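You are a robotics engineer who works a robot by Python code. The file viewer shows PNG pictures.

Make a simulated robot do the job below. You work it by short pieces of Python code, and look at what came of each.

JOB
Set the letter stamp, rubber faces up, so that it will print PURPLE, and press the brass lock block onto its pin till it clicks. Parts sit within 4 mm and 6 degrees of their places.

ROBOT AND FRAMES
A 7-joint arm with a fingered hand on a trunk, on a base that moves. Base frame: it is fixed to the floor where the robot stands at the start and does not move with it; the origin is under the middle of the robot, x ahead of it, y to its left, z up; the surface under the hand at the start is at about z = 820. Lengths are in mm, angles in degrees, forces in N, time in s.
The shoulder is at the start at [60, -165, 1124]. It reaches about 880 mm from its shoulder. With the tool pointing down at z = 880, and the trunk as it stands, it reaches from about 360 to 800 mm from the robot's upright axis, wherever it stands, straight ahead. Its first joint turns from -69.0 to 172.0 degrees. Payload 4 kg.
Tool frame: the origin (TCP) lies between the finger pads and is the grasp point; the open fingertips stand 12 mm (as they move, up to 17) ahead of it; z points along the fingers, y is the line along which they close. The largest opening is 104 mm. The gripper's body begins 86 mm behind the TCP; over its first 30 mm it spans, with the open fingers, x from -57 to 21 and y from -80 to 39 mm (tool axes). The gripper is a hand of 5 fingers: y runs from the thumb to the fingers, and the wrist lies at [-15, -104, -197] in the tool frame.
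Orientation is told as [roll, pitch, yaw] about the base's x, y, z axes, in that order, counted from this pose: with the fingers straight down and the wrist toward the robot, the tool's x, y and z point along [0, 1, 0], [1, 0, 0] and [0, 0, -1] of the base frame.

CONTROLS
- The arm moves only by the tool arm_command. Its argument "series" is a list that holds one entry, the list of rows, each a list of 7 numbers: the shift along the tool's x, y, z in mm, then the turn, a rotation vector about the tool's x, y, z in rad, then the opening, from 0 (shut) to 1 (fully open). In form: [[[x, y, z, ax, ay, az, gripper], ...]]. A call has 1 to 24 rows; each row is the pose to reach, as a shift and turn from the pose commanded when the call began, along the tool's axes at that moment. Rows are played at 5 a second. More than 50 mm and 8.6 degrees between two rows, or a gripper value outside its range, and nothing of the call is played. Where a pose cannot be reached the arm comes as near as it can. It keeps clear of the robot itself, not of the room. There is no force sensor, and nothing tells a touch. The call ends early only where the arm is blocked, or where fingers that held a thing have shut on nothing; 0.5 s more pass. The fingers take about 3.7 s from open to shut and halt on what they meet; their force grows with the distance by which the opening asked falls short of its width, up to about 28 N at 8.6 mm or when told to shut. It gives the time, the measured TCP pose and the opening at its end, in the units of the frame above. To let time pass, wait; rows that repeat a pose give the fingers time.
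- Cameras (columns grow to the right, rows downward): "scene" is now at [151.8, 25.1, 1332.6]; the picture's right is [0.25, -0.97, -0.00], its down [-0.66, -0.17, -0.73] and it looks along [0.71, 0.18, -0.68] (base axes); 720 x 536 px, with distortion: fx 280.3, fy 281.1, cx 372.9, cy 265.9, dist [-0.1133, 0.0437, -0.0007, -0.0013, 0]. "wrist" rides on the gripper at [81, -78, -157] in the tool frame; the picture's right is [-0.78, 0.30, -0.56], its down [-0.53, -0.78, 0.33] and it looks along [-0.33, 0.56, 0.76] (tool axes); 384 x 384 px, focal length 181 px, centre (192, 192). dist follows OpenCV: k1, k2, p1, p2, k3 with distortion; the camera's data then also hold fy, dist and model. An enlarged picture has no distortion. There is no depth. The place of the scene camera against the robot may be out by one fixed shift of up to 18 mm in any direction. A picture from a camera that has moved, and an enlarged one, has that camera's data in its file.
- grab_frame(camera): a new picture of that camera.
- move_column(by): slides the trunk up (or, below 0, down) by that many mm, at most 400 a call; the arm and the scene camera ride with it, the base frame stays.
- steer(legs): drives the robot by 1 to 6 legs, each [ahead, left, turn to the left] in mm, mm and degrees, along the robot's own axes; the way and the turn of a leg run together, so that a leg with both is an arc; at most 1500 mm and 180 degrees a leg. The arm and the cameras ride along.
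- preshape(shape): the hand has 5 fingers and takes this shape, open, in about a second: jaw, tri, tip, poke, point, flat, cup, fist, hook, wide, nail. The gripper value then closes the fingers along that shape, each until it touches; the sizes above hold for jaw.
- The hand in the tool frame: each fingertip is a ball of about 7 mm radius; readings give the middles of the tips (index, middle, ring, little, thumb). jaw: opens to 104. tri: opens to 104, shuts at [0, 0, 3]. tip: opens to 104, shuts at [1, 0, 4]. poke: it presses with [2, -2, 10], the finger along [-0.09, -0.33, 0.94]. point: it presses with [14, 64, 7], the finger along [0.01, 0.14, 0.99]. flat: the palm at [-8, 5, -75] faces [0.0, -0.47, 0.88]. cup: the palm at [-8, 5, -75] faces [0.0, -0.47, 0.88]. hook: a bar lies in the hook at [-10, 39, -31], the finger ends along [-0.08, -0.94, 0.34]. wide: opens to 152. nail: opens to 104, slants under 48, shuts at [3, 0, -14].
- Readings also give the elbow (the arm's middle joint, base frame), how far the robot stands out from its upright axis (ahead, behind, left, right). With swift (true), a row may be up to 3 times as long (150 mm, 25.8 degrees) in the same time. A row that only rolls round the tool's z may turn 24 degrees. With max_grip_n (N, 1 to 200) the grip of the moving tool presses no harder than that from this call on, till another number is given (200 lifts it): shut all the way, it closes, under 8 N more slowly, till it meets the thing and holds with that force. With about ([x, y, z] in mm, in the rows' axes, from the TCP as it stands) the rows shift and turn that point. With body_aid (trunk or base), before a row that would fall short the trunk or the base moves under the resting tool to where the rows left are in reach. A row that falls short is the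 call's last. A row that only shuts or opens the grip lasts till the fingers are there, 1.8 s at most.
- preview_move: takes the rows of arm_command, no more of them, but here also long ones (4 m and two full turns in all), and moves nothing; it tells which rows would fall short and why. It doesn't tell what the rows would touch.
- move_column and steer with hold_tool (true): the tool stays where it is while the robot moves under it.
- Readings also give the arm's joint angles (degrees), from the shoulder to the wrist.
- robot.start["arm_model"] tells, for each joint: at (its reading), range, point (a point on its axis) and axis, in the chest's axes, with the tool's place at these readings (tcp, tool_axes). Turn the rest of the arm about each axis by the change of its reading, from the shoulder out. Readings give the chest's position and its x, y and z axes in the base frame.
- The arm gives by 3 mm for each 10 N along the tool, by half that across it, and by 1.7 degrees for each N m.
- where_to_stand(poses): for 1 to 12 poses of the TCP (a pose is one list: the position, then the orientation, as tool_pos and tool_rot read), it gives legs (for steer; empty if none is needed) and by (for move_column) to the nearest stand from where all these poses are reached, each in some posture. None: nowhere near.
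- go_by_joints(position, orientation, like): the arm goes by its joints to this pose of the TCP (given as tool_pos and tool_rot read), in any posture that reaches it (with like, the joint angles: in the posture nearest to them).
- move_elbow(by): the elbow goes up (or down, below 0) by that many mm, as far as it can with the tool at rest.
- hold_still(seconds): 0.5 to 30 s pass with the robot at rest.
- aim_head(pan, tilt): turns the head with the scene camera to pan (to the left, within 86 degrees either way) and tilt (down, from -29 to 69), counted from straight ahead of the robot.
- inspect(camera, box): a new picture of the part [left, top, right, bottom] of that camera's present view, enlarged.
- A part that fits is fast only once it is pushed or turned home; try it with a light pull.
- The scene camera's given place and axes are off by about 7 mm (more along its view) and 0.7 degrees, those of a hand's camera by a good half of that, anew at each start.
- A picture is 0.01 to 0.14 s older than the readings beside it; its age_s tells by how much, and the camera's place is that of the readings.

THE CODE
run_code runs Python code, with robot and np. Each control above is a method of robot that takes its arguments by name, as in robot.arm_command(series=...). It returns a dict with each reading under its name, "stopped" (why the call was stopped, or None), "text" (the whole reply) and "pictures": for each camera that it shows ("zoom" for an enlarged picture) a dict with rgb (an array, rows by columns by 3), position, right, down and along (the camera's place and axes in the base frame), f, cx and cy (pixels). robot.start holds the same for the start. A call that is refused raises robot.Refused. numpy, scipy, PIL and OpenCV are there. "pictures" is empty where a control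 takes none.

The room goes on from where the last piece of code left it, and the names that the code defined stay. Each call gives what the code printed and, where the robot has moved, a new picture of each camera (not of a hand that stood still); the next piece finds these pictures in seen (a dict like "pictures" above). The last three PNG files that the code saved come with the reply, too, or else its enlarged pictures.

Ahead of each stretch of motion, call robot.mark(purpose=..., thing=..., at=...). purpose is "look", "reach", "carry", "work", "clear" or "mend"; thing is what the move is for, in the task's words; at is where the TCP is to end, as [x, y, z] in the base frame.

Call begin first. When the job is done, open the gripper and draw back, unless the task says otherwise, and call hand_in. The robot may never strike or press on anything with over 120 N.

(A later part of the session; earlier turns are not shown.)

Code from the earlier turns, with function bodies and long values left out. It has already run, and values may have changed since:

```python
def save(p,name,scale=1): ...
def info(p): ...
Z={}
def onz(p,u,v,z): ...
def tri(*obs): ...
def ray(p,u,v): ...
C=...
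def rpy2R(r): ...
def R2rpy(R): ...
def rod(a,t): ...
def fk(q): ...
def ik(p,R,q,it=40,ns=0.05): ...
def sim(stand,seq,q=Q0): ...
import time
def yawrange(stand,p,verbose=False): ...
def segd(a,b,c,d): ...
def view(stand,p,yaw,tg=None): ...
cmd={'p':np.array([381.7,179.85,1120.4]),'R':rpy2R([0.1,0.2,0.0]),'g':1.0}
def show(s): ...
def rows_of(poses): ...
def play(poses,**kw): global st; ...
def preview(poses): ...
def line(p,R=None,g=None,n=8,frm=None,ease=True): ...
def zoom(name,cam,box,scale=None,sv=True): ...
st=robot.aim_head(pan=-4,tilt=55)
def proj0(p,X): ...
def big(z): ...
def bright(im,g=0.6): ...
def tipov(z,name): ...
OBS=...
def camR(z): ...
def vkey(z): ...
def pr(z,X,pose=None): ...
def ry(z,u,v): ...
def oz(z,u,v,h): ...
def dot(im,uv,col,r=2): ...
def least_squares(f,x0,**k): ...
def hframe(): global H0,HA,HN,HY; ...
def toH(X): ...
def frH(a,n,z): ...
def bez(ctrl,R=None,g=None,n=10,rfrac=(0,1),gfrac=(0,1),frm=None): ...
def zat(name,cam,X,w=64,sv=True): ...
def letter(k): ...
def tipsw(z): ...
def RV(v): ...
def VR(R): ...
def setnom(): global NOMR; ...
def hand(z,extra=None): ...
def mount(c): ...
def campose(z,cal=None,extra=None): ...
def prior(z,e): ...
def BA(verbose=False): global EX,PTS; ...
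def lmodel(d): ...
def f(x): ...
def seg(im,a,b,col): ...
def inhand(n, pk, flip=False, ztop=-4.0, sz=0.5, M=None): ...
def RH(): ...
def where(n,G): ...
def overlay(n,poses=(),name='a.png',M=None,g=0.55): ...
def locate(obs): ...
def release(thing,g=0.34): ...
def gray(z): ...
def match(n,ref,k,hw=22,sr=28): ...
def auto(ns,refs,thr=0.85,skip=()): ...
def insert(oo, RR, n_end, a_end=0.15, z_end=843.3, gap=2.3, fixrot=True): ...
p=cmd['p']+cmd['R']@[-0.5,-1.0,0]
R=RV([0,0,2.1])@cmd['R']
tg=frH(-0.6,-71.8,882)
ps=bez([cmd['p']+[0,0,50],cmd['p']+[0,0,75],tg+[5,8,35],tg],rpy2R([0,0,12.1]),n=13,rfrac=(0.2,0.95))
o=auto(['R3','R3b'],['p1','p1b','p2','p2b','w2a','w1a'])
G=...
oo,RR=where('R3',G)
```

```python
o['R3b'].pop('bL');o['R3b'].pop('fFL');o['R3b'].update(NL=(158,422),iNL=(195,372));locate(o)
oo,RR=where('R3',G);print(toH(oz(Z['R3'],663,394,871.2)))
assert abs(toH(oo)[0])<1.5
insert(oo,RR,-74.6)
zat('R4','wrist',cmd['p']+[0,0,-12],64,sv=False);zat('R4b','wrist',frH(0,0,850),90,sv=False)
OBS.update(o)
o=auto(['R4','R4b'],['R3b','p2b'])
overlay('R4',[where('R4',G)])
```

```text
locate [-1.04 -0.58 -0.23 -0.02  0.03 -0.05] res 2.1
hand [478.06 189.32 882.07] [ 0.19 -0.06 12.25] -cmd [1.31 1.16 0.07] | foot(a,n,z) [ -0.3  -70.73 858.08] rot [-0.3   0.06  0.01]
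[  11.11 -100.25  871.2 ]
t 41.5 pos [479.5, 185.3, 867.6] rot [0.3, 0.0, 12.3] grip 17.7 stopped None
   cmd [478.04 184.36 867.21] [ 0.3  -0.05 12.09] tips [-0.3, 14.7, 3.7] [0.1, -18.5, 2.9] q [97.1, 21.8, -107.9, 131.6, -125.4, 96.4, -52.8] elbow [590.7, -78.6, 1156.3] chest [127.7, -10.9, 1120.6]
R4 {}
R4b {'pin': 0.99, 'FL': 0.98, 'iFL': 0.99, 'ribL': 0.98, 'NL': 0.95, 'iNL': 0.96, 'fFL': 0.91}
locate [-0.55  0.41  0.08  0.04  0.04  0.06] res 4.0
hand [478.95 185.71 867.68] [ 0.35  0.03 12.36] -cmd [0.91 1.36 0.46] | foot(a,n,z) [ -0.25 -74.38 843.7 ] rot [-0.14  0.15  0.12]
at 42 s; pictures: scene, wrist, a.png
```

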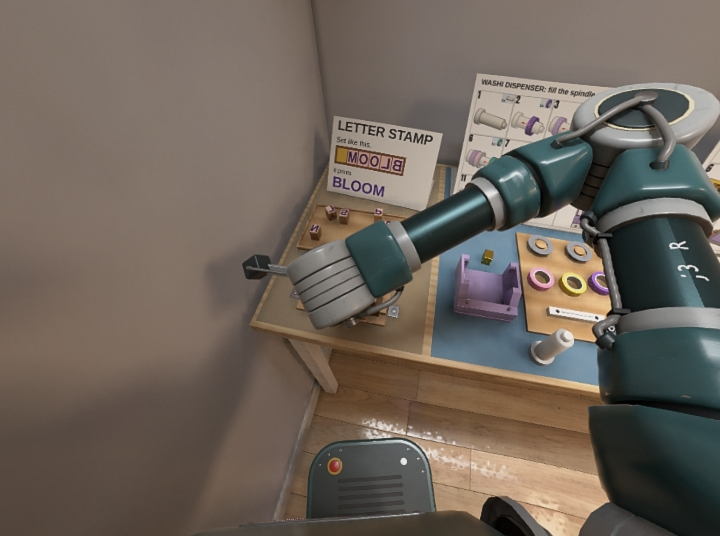

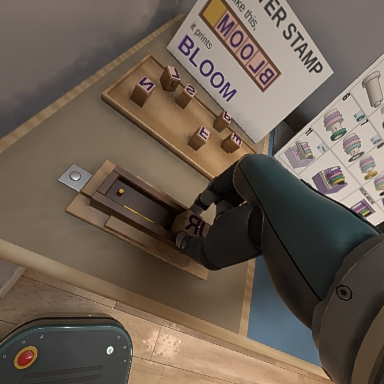

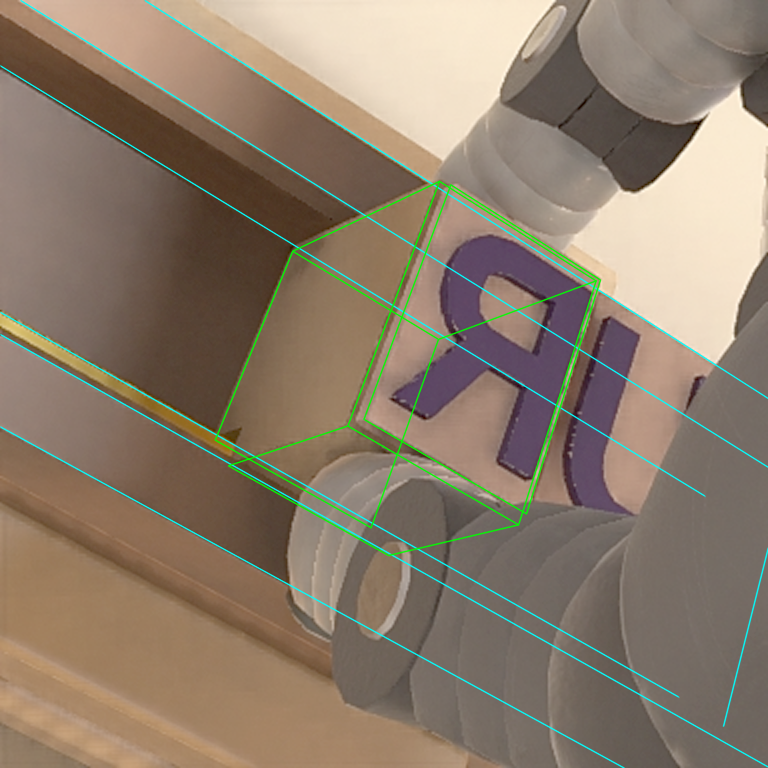

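```python
setnom();BA()
cP=letter('P2');cE=letter('E');cL=letter('L');cS=letter('S')
Y=lambda y:rpy2R([0,0,y])
at=lambda c,z:np.r_[c[:2],z]
preview([(cmd['p']+[0,0,30],cmd['R'],.35),(at(cP,890),Y(16),.35),(at(cP,850),Y(16),.35),(at(cP,905),Y(16),.35),(frH(120,-80,915),Y(-30),.35),(frH(50,-80,915),Y(-75),.35),(frH(15,-75,915),Y(-120),.35),(frH(0,-53,905),Y(-167.5),.35),(frH(0,-56,867),Y(-167.5),.35)])
preview([(cmd['p']+[0,0,30],cmd['R'],.35),(at(cE,890),Y(-79),.35),(at(cE,850),Y(-79),.35),(at(cE,905),Y(-79),.35),(frH(80,-70,915),Y(-120),.35),(frH(0,-17,905),Y(-167.5),.35),(frH(0,-20,867),Y(-167.5),.35)])
qn=np.array(st['joint angles'])
sim((127.7,-10,27.3,0),[('P2',[*at(cP,850),16]),('up',[*at(cP,905),16]),('a',[*frH(120,-80,915),-30]),('b',[*frH(50,-80,915),-75]),('c',[*frH(15,-75,915),-120]),('d',[*frH(0,-53,905),-167.5]),('e',[*frH(0,-56,867),-167.5])],qn)
```

```text
cost 114.35710132048075 {'wrist': array([ 1.22,  0.98,  1.88, -0.35, -0.56, -0.34]), 'scene': array([ 1.4 , -6.42, 11.22,  0.23, -0.15, -0.5 ])} sd [0.49 0.52 1.11 0.1  0.09 0.12 1.15 1.05 1.43 0.14 0.13 0.13]
holder 12.416770699926957 [462.11 258.6  851.66] 853.8723148416726
P2 [697.7  228.56 854.01] 22.5 16.5 16.1 16.5
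E [672.02 190.14 854.04] 16.6 22.7 10.6 10.7
L [661.09 334.5  854.02] 22.7 16.7 55.1 55.7
S [663.84 300.04 854.02] 22.6 16.8 12.2 12.4
every row is in reach
fingertips at the last pose, as now bent (base frame): [[460.0, 201.0, 863.0], [475.0, 213.0, 926.0], [473.0, 230.0, 933.0], [473.0, 242.0, 938.0], [493.0, 209.0, 864.0]]
every row is in reach
fingertips at the last pose, as now bent (base frame): [[453.0, 236.0, 863.0], [467.0, 248.0, 926.0], [465.0, 265.0, 933.0], [465.0, 277.0, 939.0], [485.0, 244.0, 864.0]]
  P2     err   0.0 [  93.   29. -107.   95. -127.   69.  -91.] elbow [ 594. -123. 1135.]
  up     err   0.0 [  98.   30. -104.   97. -122.   73.  -95.] elbow [ 593. -130. 1160.]
  a      err   0.0 [ 110.   14. -116.  102.  -98.   95.  -39.] elbow [ 565.  -44. 1233.]
  b      err   0.0 [ 113.    5. -120.   94.  -66.  100.   -1.] elbow [ 540.    4. 1251.]
  c      err   0.0 [ 108.   10. -115.   89.  -48.   99.   37.] elbow [ 560.  -15. 1218.]
  d      err   0.0 [  97.   20. -103.   91.  -46.   85.   79.] elbow [ 588.  -71. 1161.]
  e      err   0.0 [  90.   21. -100.   91.  -53.   85.   79.] elbow [ 590.  -74. 1121.]
at 42 s; pictures: scene, wrist
```

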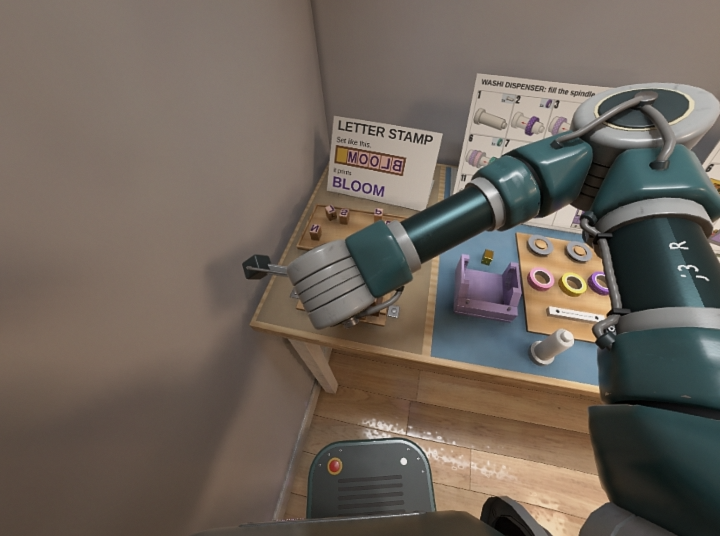

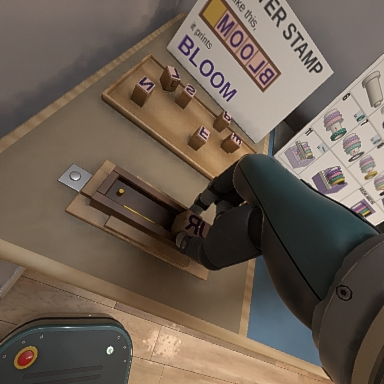

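```python
tg=at(cP,850.2)-[1.2,1.2,0.3]
release('letter R')
robot.mark(purpose='reach',thing='second letter P',at=at(cP,850).tolist())
ps=bez([cmd['p']+[40,5,15],tg+[-10,0,60],tg+[0,0,22]],Y(16.2),0.36,n=10,rfrac=(0,0.9));ps+=line(tg,n=3,frm=ps[-1])
play(ps)
zat('Q1','wrist',cP-[0,0,6],64);zat('sQ1','scene',frH(0,-55,855),110);
```

```text
t 43.8 pos [478.2, 185.2, 889.8] rot [0.3, -0.1, 12.4] grip 32.8 stopped None
   cmd [478.04 184.36 889.21] [ 0.3  -0.05 12.09] tips [0.8, 24.9, 3.8] [0.4, -25.8, 3.7] q [99.3, 22.4, -105.3, 132.3, -121.9, 97.3, -54.0] elbow [587.7, -79.5, 1170.1] chest [127.7, -10.9, 1120.6]
t 46.9 pos [696.9, 229.4, 850.9] rot [0.0, -0.2, 16.5] grip 34.6 stopped None
   cmd [696.5  227.36 849.9 ] [ 0.   0.  16.2] tips [-0.8, 25.7, 5.3] [0.4, -25.8, 3.7] q [94.6, 29.4, -108.9, 96.1, -127.0, 68.5, -89.9] elbow [591.7, -119.8, 1139.2] chest [127.6, -9.2, 1122.9]
at 47 s; pictures: scene, wrist, Q1.png, sQ1.png
```

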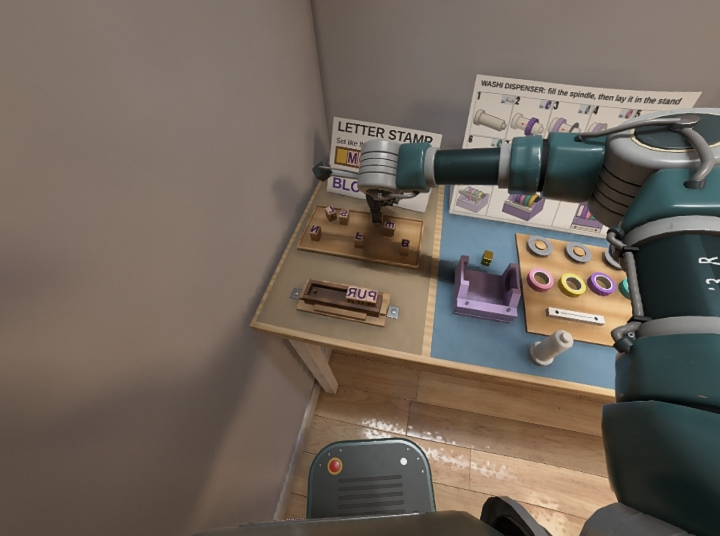

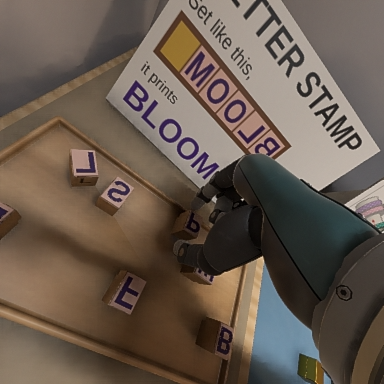

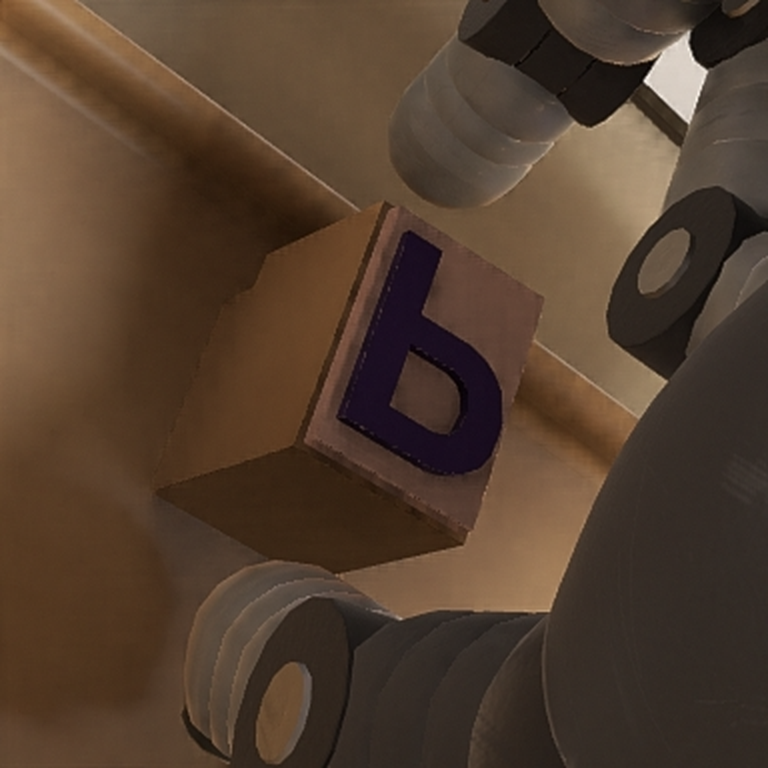

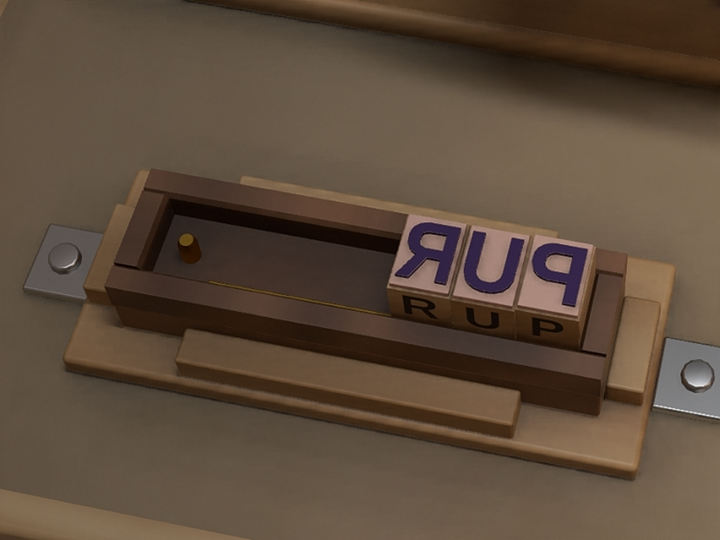

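```python
G=inhand('Q1',{'c':(399,206),'d':(544,298),'a':(474,529),'b':(306,437),'wc':(386,202),'wb':(295,444),'wa':(464,544),'fb':(155,491),'oc':(268,253),'fc':(225,303),'ic':(251,289)},flip=True,sz=2)
OBS['Q1']={'P2a':(399,206),'P2b':(544,298),'P2c':(474,529),'P2d':(306,437)}
o=auto(['sQ1'],['su1'])
for uv in [(410,214),(467,222),(450,291),(390,282),(532,234),(591,243)]: print(toH(oz(Z['sQ1'],*uv,871.2)))
```

```text
in hand foot [-1.78  0.64 24.56] top [-1.37  0.39 -3.44] rot [0.84 0.51 0.47] res 4.8
sQ1 {'pin': 0.99, 'FL': 0.94, 'NL': 1.0, 'FR': 0.9, 'NR': 0.99, 'ribL': 0.98, 'bL': 0.97, 'qb': 0.88, 'qc': 1.0}
locate [ 0.14  0.56  0.04  0.01 -0.02  0.01] res 1.5
[ 10.63 -65.99 871.2 ]
[ 11.29 -82.31 871.2 ]
[-10.98 -82.77 871.2 ]
[-11.55 -65.97 871.2 ]
[  11.13 -100.99  871.2 ]
[  11.58 -117.7   871.2 ]
at 47 s; pictures: none, as the robot has not moved
```

```python
p=cmd['p']+cmd['R']@[-1.5,0.9,0.5];R=cmd['R']
play([(p,R,0.32),(p,R,0.0)],max_grip_n=10)
zat('Q2','wrist',cmd['p']+[0,0,-12],64)
assert 16<st['grip_width']<25
def bezyaw(ctrl,y0,y1,n,i0,i1,g=None):
    ps=bez(ctrl,None,g,n=n);w=np.zeros(n)
    for i in range(i0,i1): w[i]=min(1,(i-i0+1)/3,(i1-i)/3)
    a=np.cumsum(w)/w.sum();assert abs(y1-y0)/w.sum()<8.5,abs(y1-y0)/w.sum()
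    return [(p,Y(y0+(y1-y0)*b),gg) for (p,_,gg),b in zip(ps,a)]
tg=frH(-0.5,-51.5,903)
robot.mark(purpose='carry',thing='second letter P',at=frH(0,-56,867.5).tolist())
up=line(cmd['p']+[0,0,30],n=3,ease=False);keep=dict(cmd);cmd['p']=up[-1][0]
ps=up+bezyaw([cmd['p']+[-15,-3,45],frH(40,-90,920),frH(5,-85,920),tg],16.2,-167.7,25,0,25);cmd.update(keep)
print([(toH(x[0]).round(0).tolist(),int(R2rpy(x[1])[2])) for x in ps])
preview(ps[:20])
```

```text
t 48.3 pos [698.2, 229.5, 851.0] rot [0.0, -0.2, 16.5] grip 19.4 stopped None
   cmd [697.78 226.17 849.4 ] [ 0.   0.  16.2] tips [0.7, 13.8, 4.4] [-0.8, -18.4, 2.9] q [94.5, 29.6, -108.9, 96.0, -127.1, 68.3, -90.1] elbow [592.2, -121.0, 1141.5] chest [127.6, -9.3, 1122.9]
[([223.0, -82.0, 859.0], 16), ([223.0, -82.0, 869.0], 16), ([223.0, -82.0, 879.0], 16), ([221.0, -82.0, 883.0], 13), ([218.0, -82.0, 888.0], 8), ([213.0, -83.0, 892.0], 0), ([206.0, -83.0, 896.0], -7), ([197.0, -83.0, 901.0], -15), ([185.0, -83.0, 905.0], -23), ([172.0, -84.0, 908.0], -31), ([157.0, -84.0, 911.0], -39), ([141.0, -84.0, 913.0], -47), ([124.0, -85.0, 915.0], -55), ([107.0, -84.0, 916.0], -63), ([90.0, -84.0, 917.0], -71), ([74.0, -84.0, 918.0], -79), ([60.0, -83.0, 918.0], -87), ([47.0, -81.0, 917.0], -95), ([36.0, -79.0, 916.0], -103), ([26.0, -77.0, 915.0], -111), ([19.0, -74.0, 914.0], -119), ([13.0, -71.0, 913.0], -127), ([8.0, -68.0, 911.0], -135), ([5.0, -65.0, 910.0], -143), ([3.0, -61.0, 908.0], -151), ([1.0, -58.0, 906.0], -159), ([0.0, -54.0, 904.0], -165), ([-1.0, -52.0, 903.0], -167)]
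every row is in reach
fingertips at the last pose, as now bent (base frame): [[500.0, 177.0, 912.0], [498.0, 196.0, 968.0], [484.0, 205.0, 976.0], [474.0, 209.0, 982.0], [512.0, 207.0, 913.0]]
at 48 s; pictures: scene, wrist, Q2.png
```

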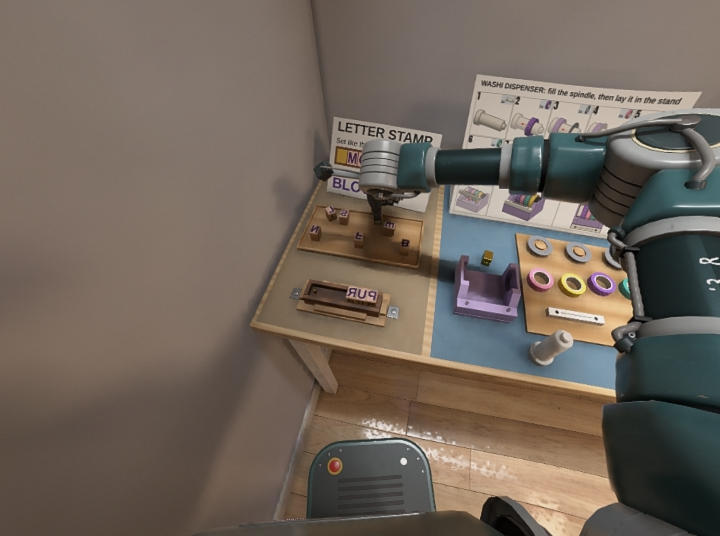

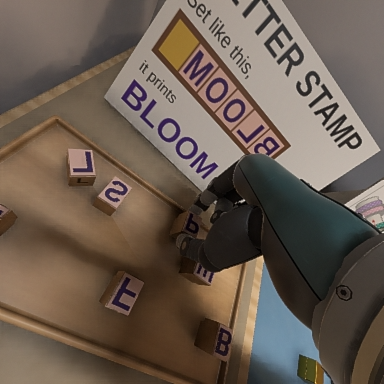

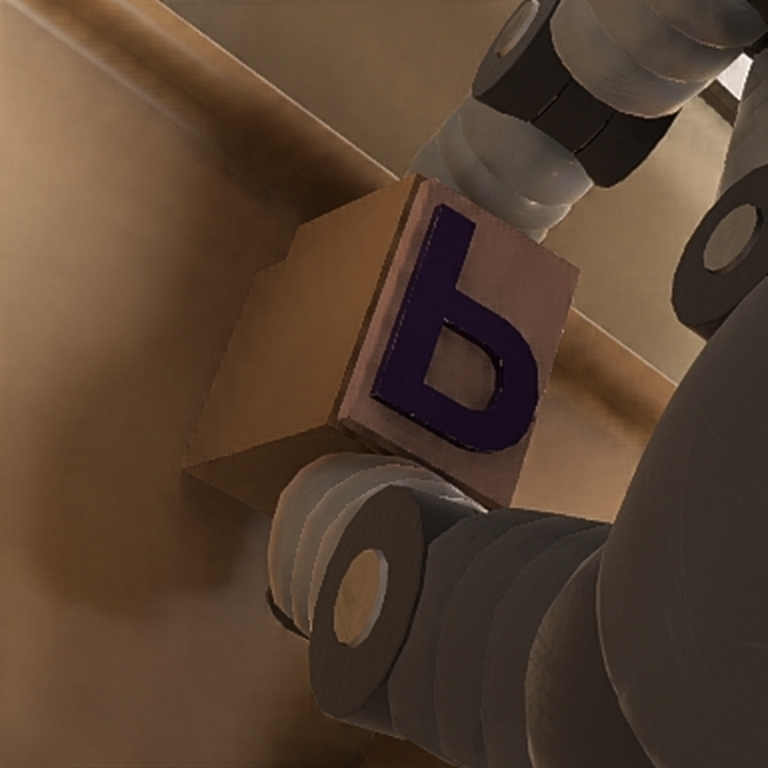

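```python
play(ps[:15])
zat('Q3h','wrist',frH(0,0,850),90);zat('Q3e','wrist',cE,90);zat('Q3l','wrist',(cL+cS)/2,120);
```

```text
t 51.8 pos [569.4, 196.2, 917.7] rot [0.0, 0.2, -71.8] grip 19.7 stopped None
   cmd [568.23 195.8  917.26] [  0.     0.   -71.75] tips [0.7, 13.8, 4.4] [0.4, -19.5, 2.6] q [108.3, 9.0, -114.5, 89.9, -75.4, 106.2, -7.1] elbow [558.3, -11.9, 1221.7] chest [127.1, -9.6, 1122.6]
at 52 s; pictures: scene, wrist, Q3h.png, Q3e.png, Q3l.png
```

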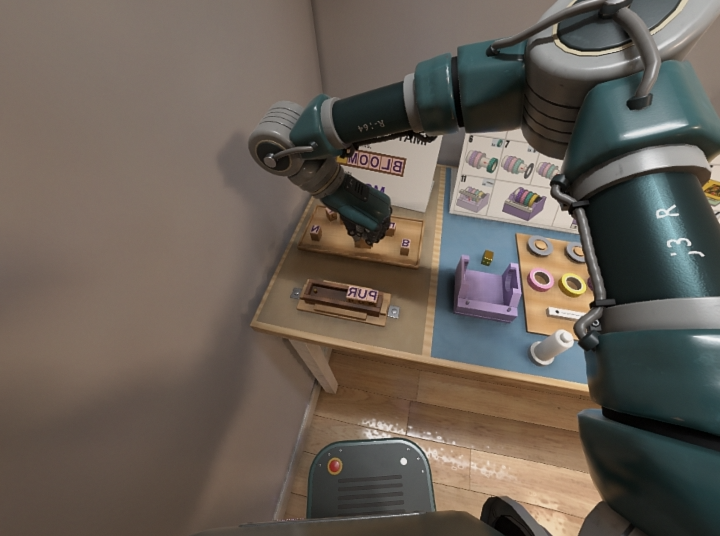

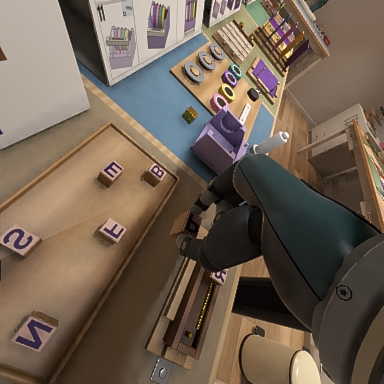

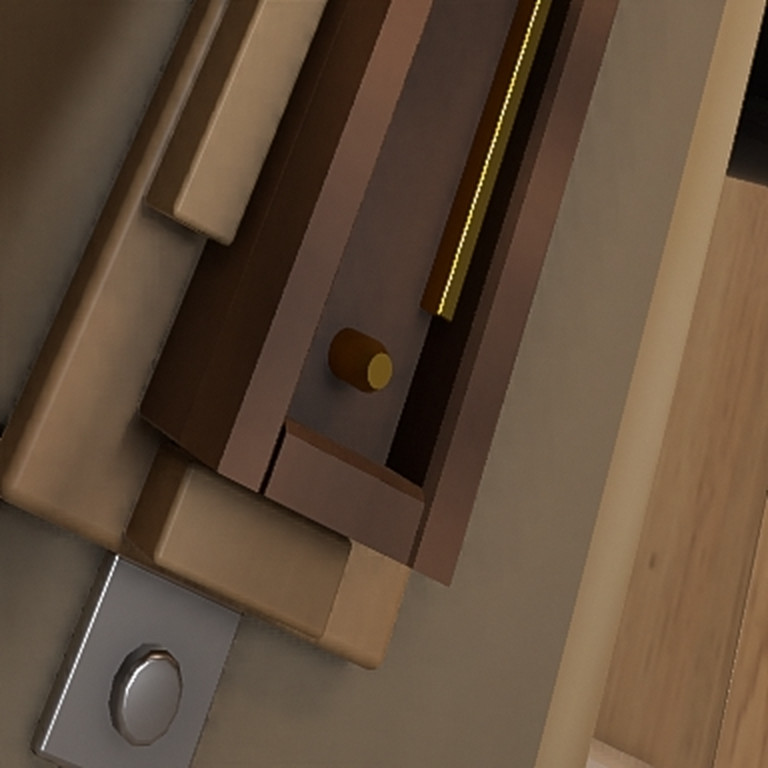

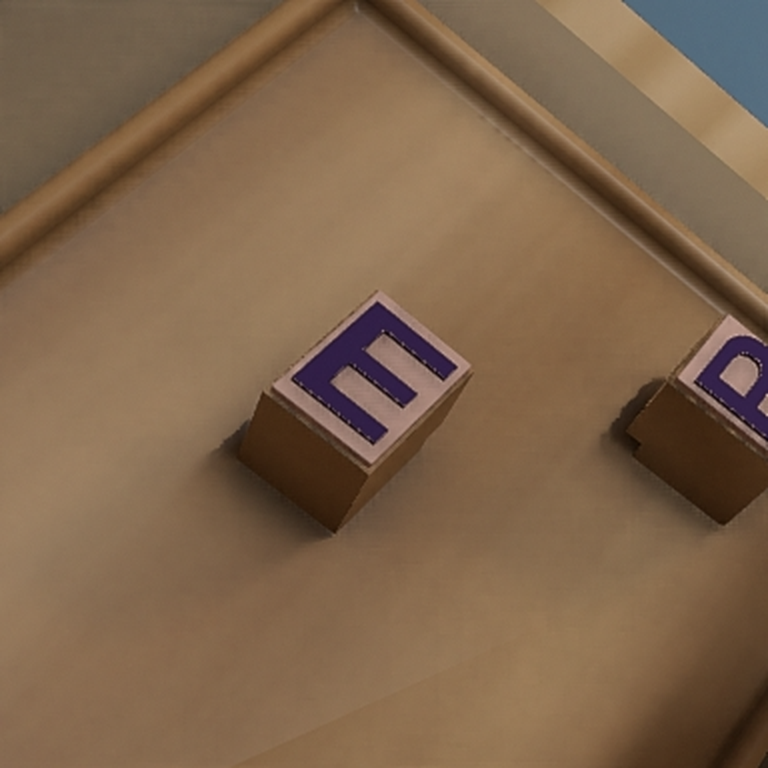

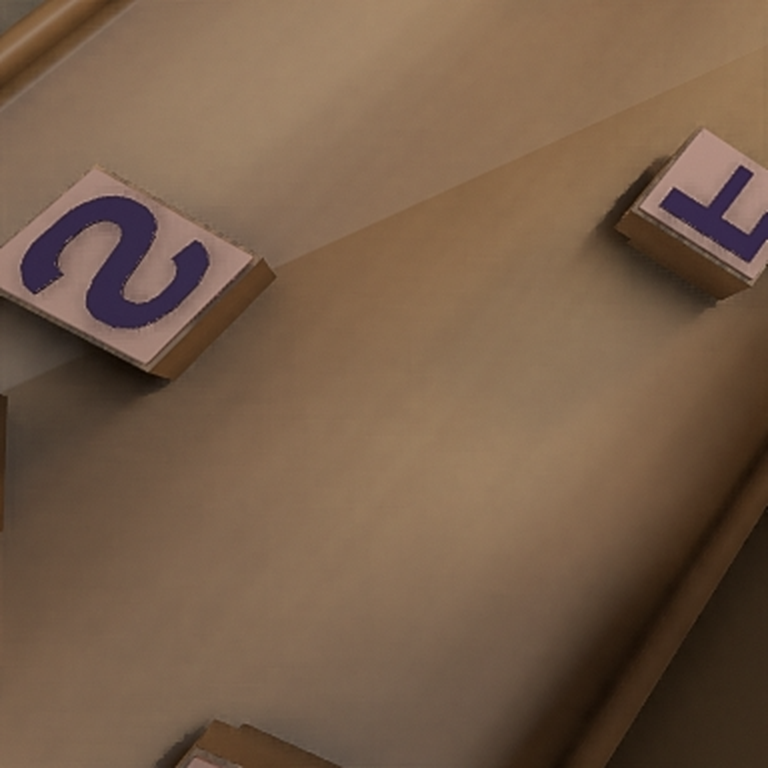

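```python
OBS['Q3h']={'pin':(379,371),'FL':(218,471),'iFL':(258,492),'iNL':(416,570),'NL':(448,586),'ribL':(440,316)}
OBS['Q3e']={'Ea':(273,386),'Eb':(380,291),'Ec':(471,366),'Ed':(370,464)}
OBS['Q3l']={'Sb':(95,167),'Sc':(254,257),'Sd':(146,364)}
zat('Q3br','wrist',[660,-35,840],64,sv=False)
play(ps[15:])
zat('Q4','wrist',cmd['p']+[0,0,-12],64);zat('Q4b','wrist',frH(0,-100,858),90);zat('sQ4','scene',frH(0,-55,870),110);
```

```text
t 54.9 pos [474.5, 209.1, 902.6] rot [-0.3, -0.1, -167.5] grip 16.3 stopped None
   cmd [472.7 208.2 903. ] [   0.     0.  -167.7] tips [-0.5, 15.7, 4.5] [0.1, -18.4, 2.8] q [104.7, 18.2, -113.6, 91.3, -38.3, 79.2, 72.8] elbow [577.8, -59.1, 1196.2] chest [127.4, -9.6, 1123.9]
at 55 s; pictures: scene, wrist, Q4.png, Q4b.png, sQ4.png
```

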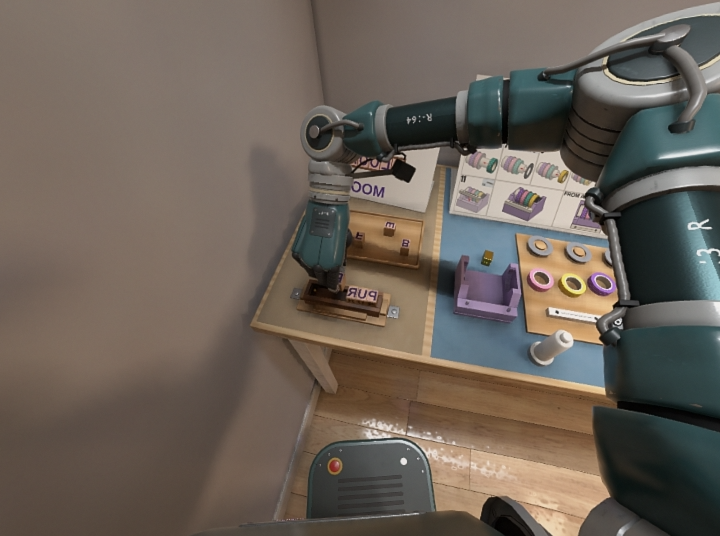

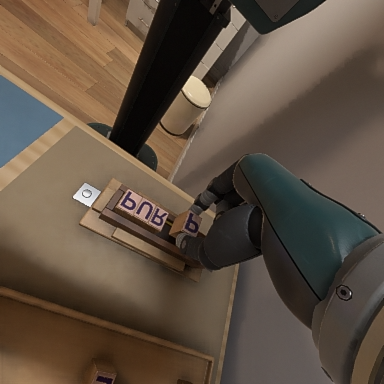

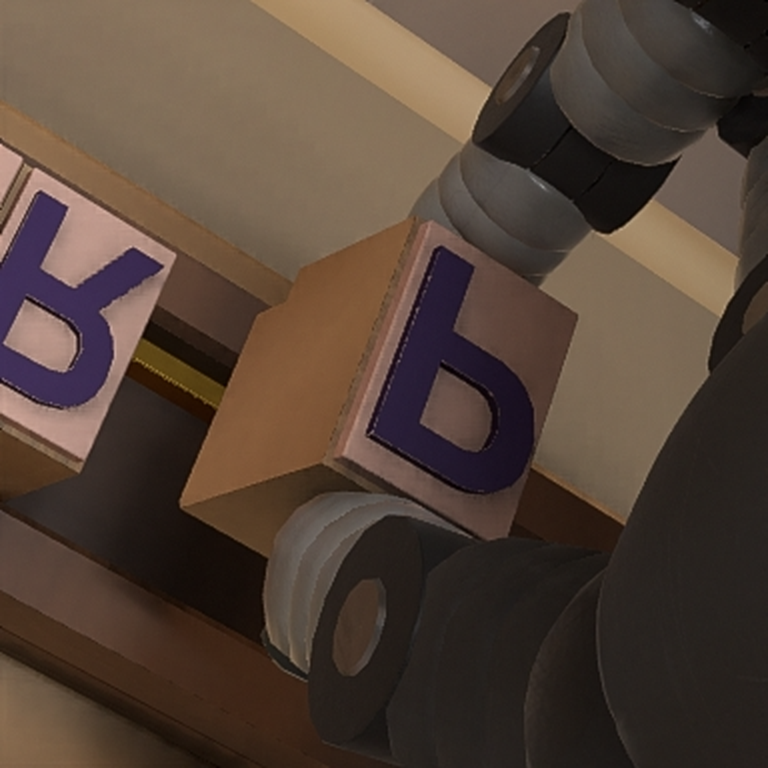

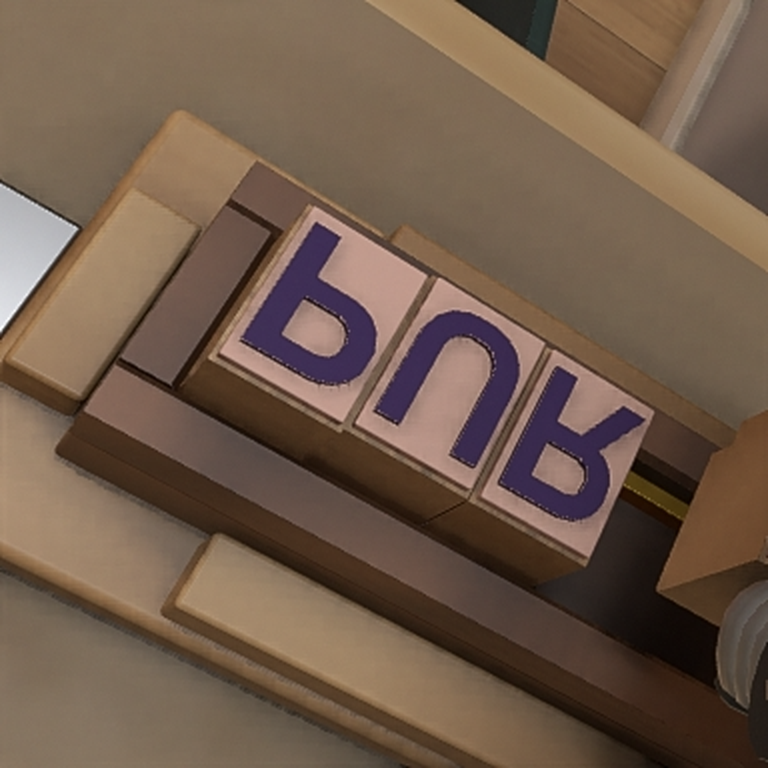

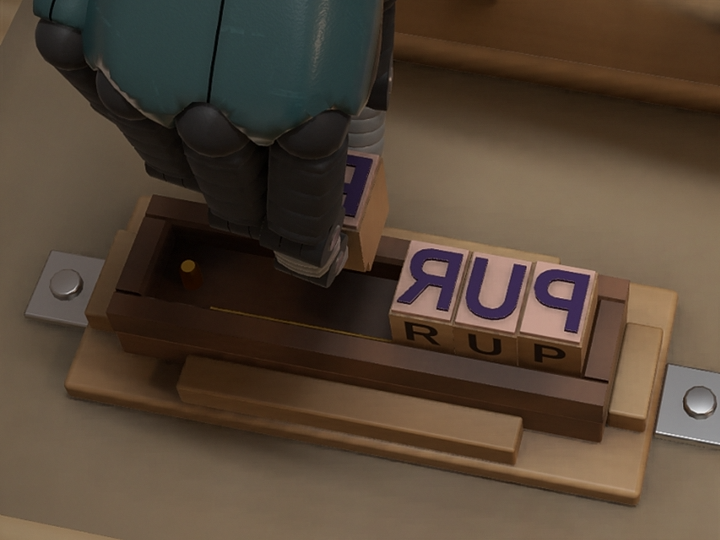

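```python
OBS['Q4b']={'NR':(257,160),'FR':(81,409),'eN':(270,231),'eF':(171,383),'mc':(314,205),'md':(432,273),'ma':(343,422),'mb':(219,351),'rc':(552,349),'rd':(655,411),'ra':(587,557),'rb':(482,496)}
OBS['sQ4']={'pin':(188,267),'FL':(152,197),'NL':(106,314),'FR':(630,281),'NR':(605,406),'ribL':(211,308),'ra':(411,240),'rb':(469,248),'rc':(452,317),'rd':(392,308),'ma':(537,262),'mb':(595,270),'mc':(581,340),'md':(521,330),'hb':(378,155),'hc':(357,227)}
OBS['Q4']={'rc':(35,168),'rd':(177,254),'ra':(82,462),'hb':(335,456),'hc':(429,221)}
setnom();t=time.time();BA(True);print(time.time()-t)
for k in('FL','NL','FR','NR','fFL','fFR','ribL','ribR','eN','eF','ma','mb','mc','md','ra','rb','rc','rd','hb','hc'): print(k,toH(PTS[k]))
pkQ={'c':(429,221),'d':(578,317),'b':(335,456),'wc':(414,218),'wb':(323,463),'fb':(179,506),'oc':(300,269),'fc':(256,316),'ic':(285,301)}
G=inhand('Q4',pkQ,flip=True,ztop=-3.7,sz=0.7);oo,RR=where('Q4',G);overlay('Q4',[(oo,RR)]);overlay('sQ4',[(oo,RR)],'b.png')
```

```text
cost 143.54171136460127 {'wrist': array([ 1.5 ,  1.4 ,  2.51, -0.33, -0.56, -0.3 ]), 'scene': array([ 1.75, -6.1 , 11.3 ,  0.27, -0.18, -0.45])} sd [0.45 0.4  0.57 0.09 0.08 0.09 1.04 1.   1.19 0.13 0.12 0.12]
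holder 12.3815287701091 [462.48 258.1  851.14] 853.2403978146325
h_w 2.0 [ 0.34 -0.63 -0.38 -0.04 -0.11 -0.02]
w1a 1.7 [-1.05 -0.17 -0.68  0.1   0.07 -0.08]
w1b 1.0 [-1.05 -0.17 -0.68  0.1   0.07 -0.08]
w1c 2.8 [-1.05 -0.17 -0.68  0.1   0.07 -0.08]
w2a 1.6 [ 0.48  0.62 -0.15  0.08  0.08  0.09]
w2b 0.7 [ 0.48  0.62 -0.15  0.08  0.08  0.09]
h_l 2.5 [ 1.27  0.4  -0.73  0.03  0.1   0.09]
h_r 1.1 [ 1.27  0.4  -0.73  0.03  0.1   0.09]
s2h 1.2 [-0.03 -0.4   0.53 -0.02 -0.    0.01]
s_r 4.0 [ 1.27  0.4  -0.73  0.03  0.1   0.09]
g1 1.4 [-0.2   0.51 -0.61 -0.02  0.09 -0.02]
g1b 2.4 [-0.2   0.51 -0.61 -0.02  0.09 -0.02]
g1c 1.7 [-0.2   0.51 -0.61 -0.02  0.09 -0.02]
s_l 2.2 [ 1.27  0.4  -0.73  0.03  0.1   0.09]
g2 1.5 [ 1.09  0.06  0.9  -0.07 -0.06 -0.02]
sg1 2.8 [-0.2  -0.54  0.24 -0.02 -0.05 -0.01]
p1b 1.2 [-0.13 -0.1  -0.47  0.07 -0.05 -0.06]
p1 0.5 [-0.13 -0.1  -0.47  0.07 -0.05 -0.06]
p2b 1.9 [-0.14  0.11 -0.8  -0.06  0.04  0.02]
p2 1.1 [-0.14  0.11 -0.8  -0.06  0.04  0.02]
p3b 1.8 [ 0.79 -0.25 -0.32 -0.1   0.06 -0.02]
p3 0.6 [ 0.79 -0.25 -0.32 -0.1   0.06 -0.02]
su1 1.3 [-0.07 -0.17  0.12 -0.02 -0.03 -0.03]
r1 0.3 [-0.19  0.67  0.32 -0.1  -0.04  0.04]
r1b 0.7 [-0.19  0.67  0.32 -0.1  -0.04  0.04]
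u1 1.7 [ 0.28 -0.05  1.03 -0.11 -0.08  0.02]
R1 1.2 [ 0.1  -0.29  0.25  0.07  0.17  0.06]
R1e 2.8 [ 0.1  -0.29  0.25  0.07  0.17  0.06]
R1l 1.3 [ 0.1  -0.29  0.25  0.07  0.17  0.06]
R3b 2.0 [-0.89 -0.47 -0.18 -0.02  0.02 -0.06]
Q1 3.8 [ 0.29  0.13 -0.55  0.09  0.09 -0.01]
Q3h 1.9 [ 0.74  0.12  0.49 -0.03 -0.02  0.  ]
Q3e 1.1 [ 0.74  0.12  0.49 -0.03 -0.02  0.  ]
Q3l 0.6 [ 0.74  0.12  0.49 -0.03 -0.02  0.  ]
Q4b 1.8 [-0.11  0.1   0.47  0.03 -0.01 -0.01]
sQ4 1.9 [ 0.15 -0.07  0.14  0.04 -0.01 -0.04]
Q4 1.0 [-0.11  0.1   0.47  0.03 -0.01 -0.01]
f_w 0 [-0.15  0.45]
f2 0 [ 0.28 -0.55]
f2 4 [-1.12  0.22]
f_w 4 [-0.55 -0.68]
f_s 4 [ 0.74 -0.92]
f_s 1 [-0.67  1.38]
f_s 2 [-0.73  1.25]
f_s 3 [-1.06 -0.59]
g1 0 [-0.45 -0.75]
sg1 4 [ 0.48 -1.97]
sg2 4 [-0.11 -0.27]
6.9941816329956055
FL [ 20.28  17.33 853.24]
NL [-20.36  17.41 853.21]
FR [  20.28 -127.36  853.22]
NR [ -20.37 -127.33  853.27]
fFL [ 12.41   9.36 842.55]
fFR [  12.   -118.56  843.33]
ribL [ -9.79  -9.54 847.43]
ribR [  -9.79 -118.64  847.86]
eN [ -12.57 -120.48  853.13]
eF [  12.16 -120.47  853.33]
ma [  11.45 -101.79  869.66]
mb [  11.66 -118.58  870.5 ]
mc [ -10.78 -118.63  870.81]
md [ -11.16 -101.76  871.14]
ra [ 11.26 -65.78 869.75]
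rb [ 11.37 -82.36 870.91]
rc [-10.96 -82.69 871.06]
rd [-11.3  -65.88 870.63]
hb [ 13.88 -58.91 906.71]
hc [ -8.85 -58.66 907.02]
in hand foot [-0.42 -0.61 24.5 ] top [-0.19 -1.13 -3.49] rot [0.47 1.07 0.11] res 2.4
hand [474.39 209.2  903.07] [  -0.33   -0.08 -167.51] -cmd [1.7  1.01 0.07] | foot(a,n,z) [  1.73 -49.74 878.57] rot [0.8  1.15 0.22]
at 55 s; pictures: a.png, b.png
```

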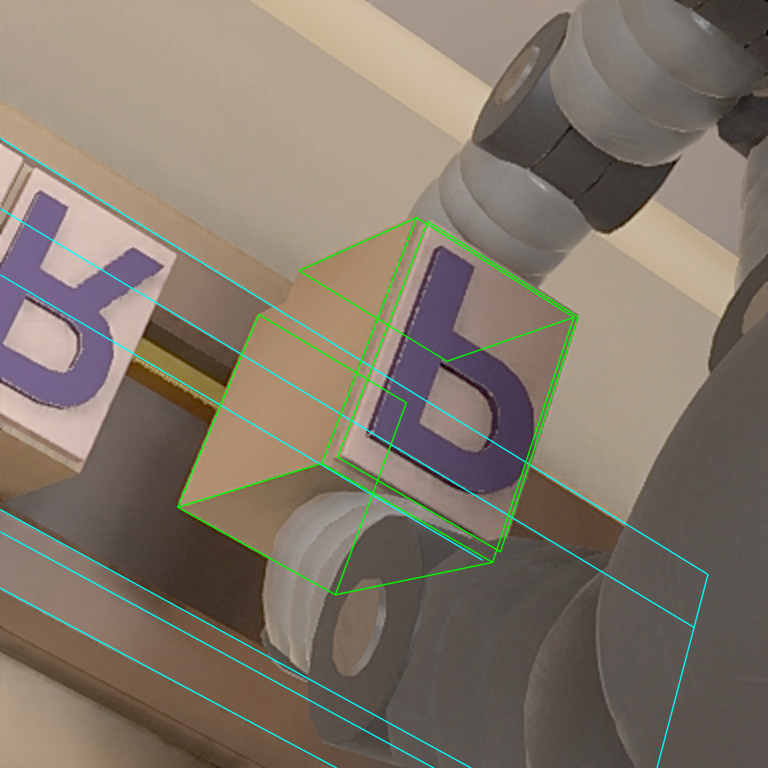

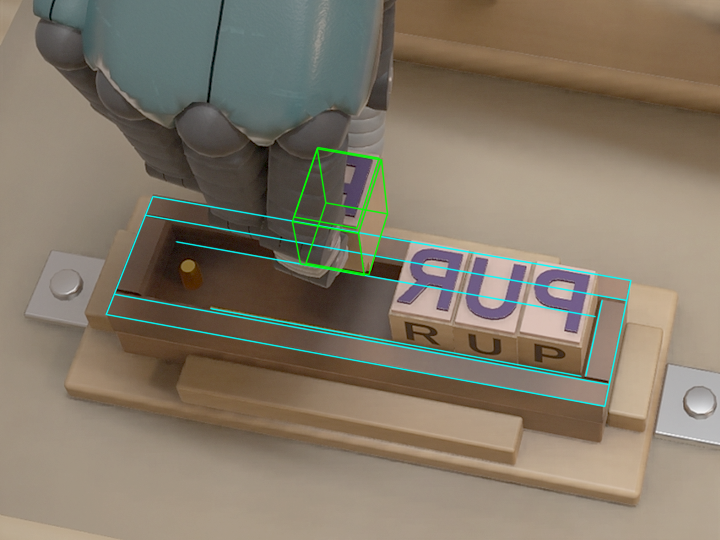

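```python
def tofoot(oo,RR,a,n,z,k=4):
    Rc=RH()@RR.T;play(line(frH(a,n,z)+Rc@(cmd['p']-oo),Rc@cmd['R'],n=k))
tofoot(oo,RR,0,-53.2,857)
zat('Q5','wrist',cmd['p']+[0,0,-12],64,sv=False);zat('Q5b','wrist',frH(0,-100,858),90,sv=False);zat('sQ5','scene',frH(0,-55,870),110,sv=False)
o=auto(['Q5','Q5b'],['Q4','Q4b'],skip=('hb','hc'));auto(['sQ5'],['sQ4'],skip=('hb','hc'),thr=0.93)
oo,RR=where('Q5',G);overlay('Q5',[(oo,RR)]);overlay('sQ5',[(oo,RR)],'b.png')
```

```text
t 55.9 pos [472.8, 205.6, 882.5] rot [0.8, 1.5, -167.5] grip 16.3 stopped None
   cmd [471.19 204.69 881.39] [   0.8     1.15 -167.91] tips [-0.5, 15.7, 4.5] [0.1, -18.4, 2.8] q [103.7, 17.7, -115.2, 92.4, -40.7, 76.9, 73.6] elbow [578.8, -59.1, 1194.0] chest [127.5, -9.7, 1123.9]
Q5 {'rc': 0.95, 'rd': 0.94, 'ra': 0.95, 'rb': 0.97}
Q5b {'rc': 0.96, 'rd': 0.92, 'ra': 0.93, 'NR': 0.96, 'FR': 0.97, 'eN': 0.98, 'eF': 0.99, 'mc': 0.95, 'md': 0.96, 'ma': 0.99, 'mb': 0.97, 'rb': 0.98}
locate [ 0.82 -0.76 -0.62 -0.02  0.09 -0.01] res 2.4
sQ5 {'NL': 0.99, 'FR': 0.99, 'NR': 1.0, 'ribL': 0.95, 'rb': 0.99, 'rc': 0.99, 'ma': 0.99, 'mb': 0.99, 'mc': 0.99, 'md': 1.0}
locate [ 0.13  0.06  0.28 -0.   -0.03 -0.02] res 1.3
hand [473.62 204.84 881.88] [   0.8     1.41 -167.51] -cmd [2.43 0.15 0.49] | foot(a,n,z) [  0.68 -54.32 857.4 ] rot [-0.33 -0.34  0.2 ]
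at 56 s; pictures: scene, wrist, a.png, b.png
```

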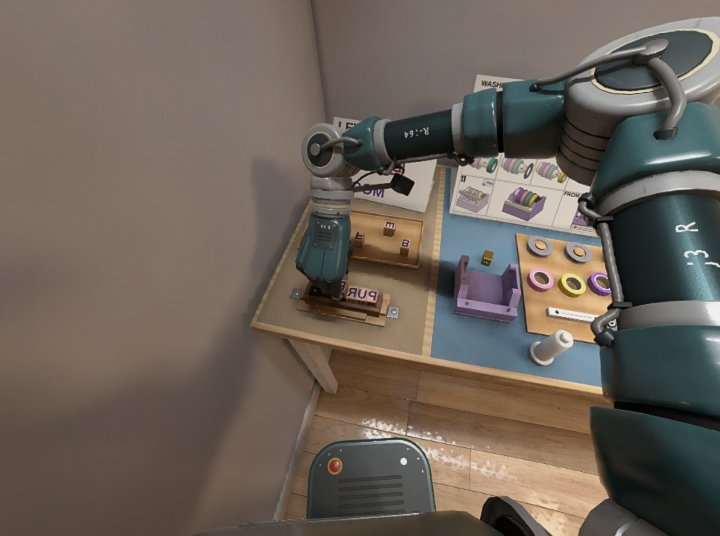

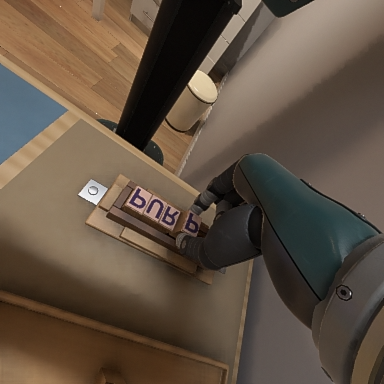

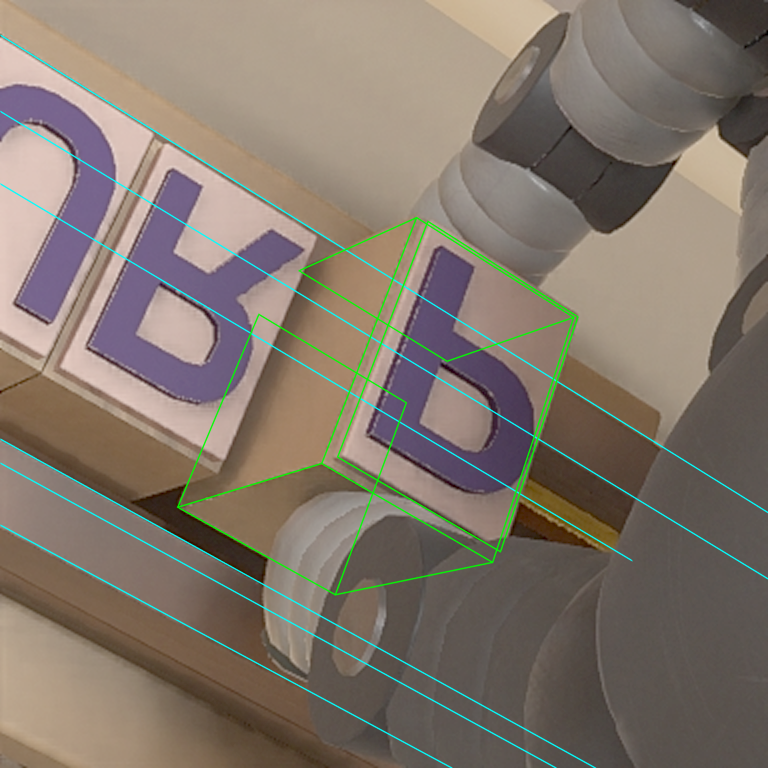

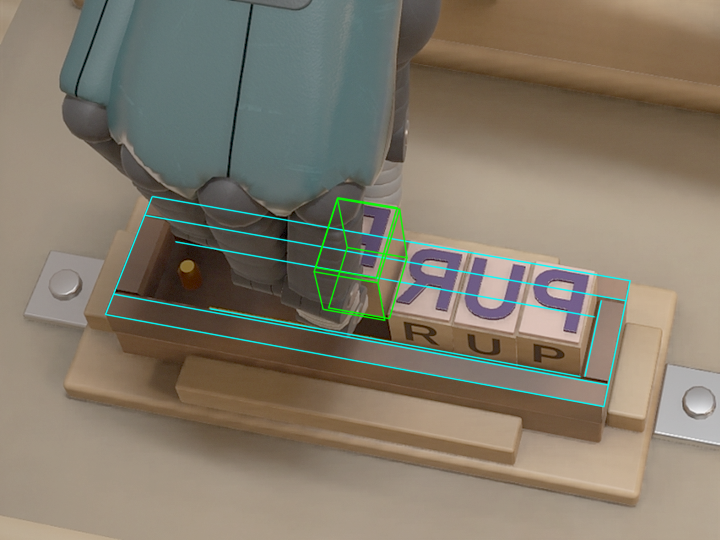

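```python
def insert(oo,RR,n_end,a_end=0.0,z_end=842.7,gap=2.2,fixrot=True):
    Rc=RH()@RR.T if fixrot else np.eye(3);R=Rc@cmd['R'];arm=Rc@(cmd['p']-oo);z0=oo[2]
    wp=[(n_end+gap,z0-2),(n_end+gap,852.5),(n_end+gap,849.5),(n_end+gap*0.9,846.5),(n_end+gap*0.45,z_end+1.7),(n_end,z_end+0.9),(n_end,z_end)]
    play([(frH(a_end,n,z)+arm,R,0) for n,z in wp])
insert(oo,RR,-56.6,fixrot=False)
zat('Q6','wrist',cmd['p']+[0,0,-12],64,sv=False);zat('Q6b','wrist',frH(0,-100,858),90,sv=False);zat('sQ6','scene',frH(0,-55,870),110)
o=auto(['Q6','Q6b'],['Q4','Q4b'],skip=('hb','hc','ra','rd'))
oo,RR=where('Q6',G);overlay('Q6',[(oo,RR)])
```

```text
t 57.6 pos [472.1, 204.4, 866.7] rot [0.8, 1.5, -167.5] grip 15.9 stopped None
   cmd [471.01 202.32 866.7 ] [   0.8     1.15 -167.91] tips [-0.5, 15.7, 4.5] [0.1, -18.4, 2.8] q [102.3, 17.6, -116.0, 92.5, -41.8, 75.6, 73.1] elbow [580.7, -53.7, 1185.5] chest [127.5, -9.6, 1123.9]
Q6 {'rc': 0.85, 'rb': 0.96}
Q6b {'rc': 0.87, 'FR': 0.92, 'eN': 0.97, 'eF': 0.98, 'mc': 0.91, 'md': 0.86, 'ma': 0.99, 'mb': 0.95, 'rb': 0.98}
locate [ 0.8  -1.16  0.08  0.04  0.1  -0.03] res 2.5
hand [472.9  203.24 866.78] [   0.74    1.41 -167.54] -cmd [1.88 0.92 0.08] | foot(a,n,z) [ -0.37 -55.7  842.29] rot [-0.27 -0.34  0.18]
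at 58 s; pictures: scene, wrist, sQ6.png, a.png
```

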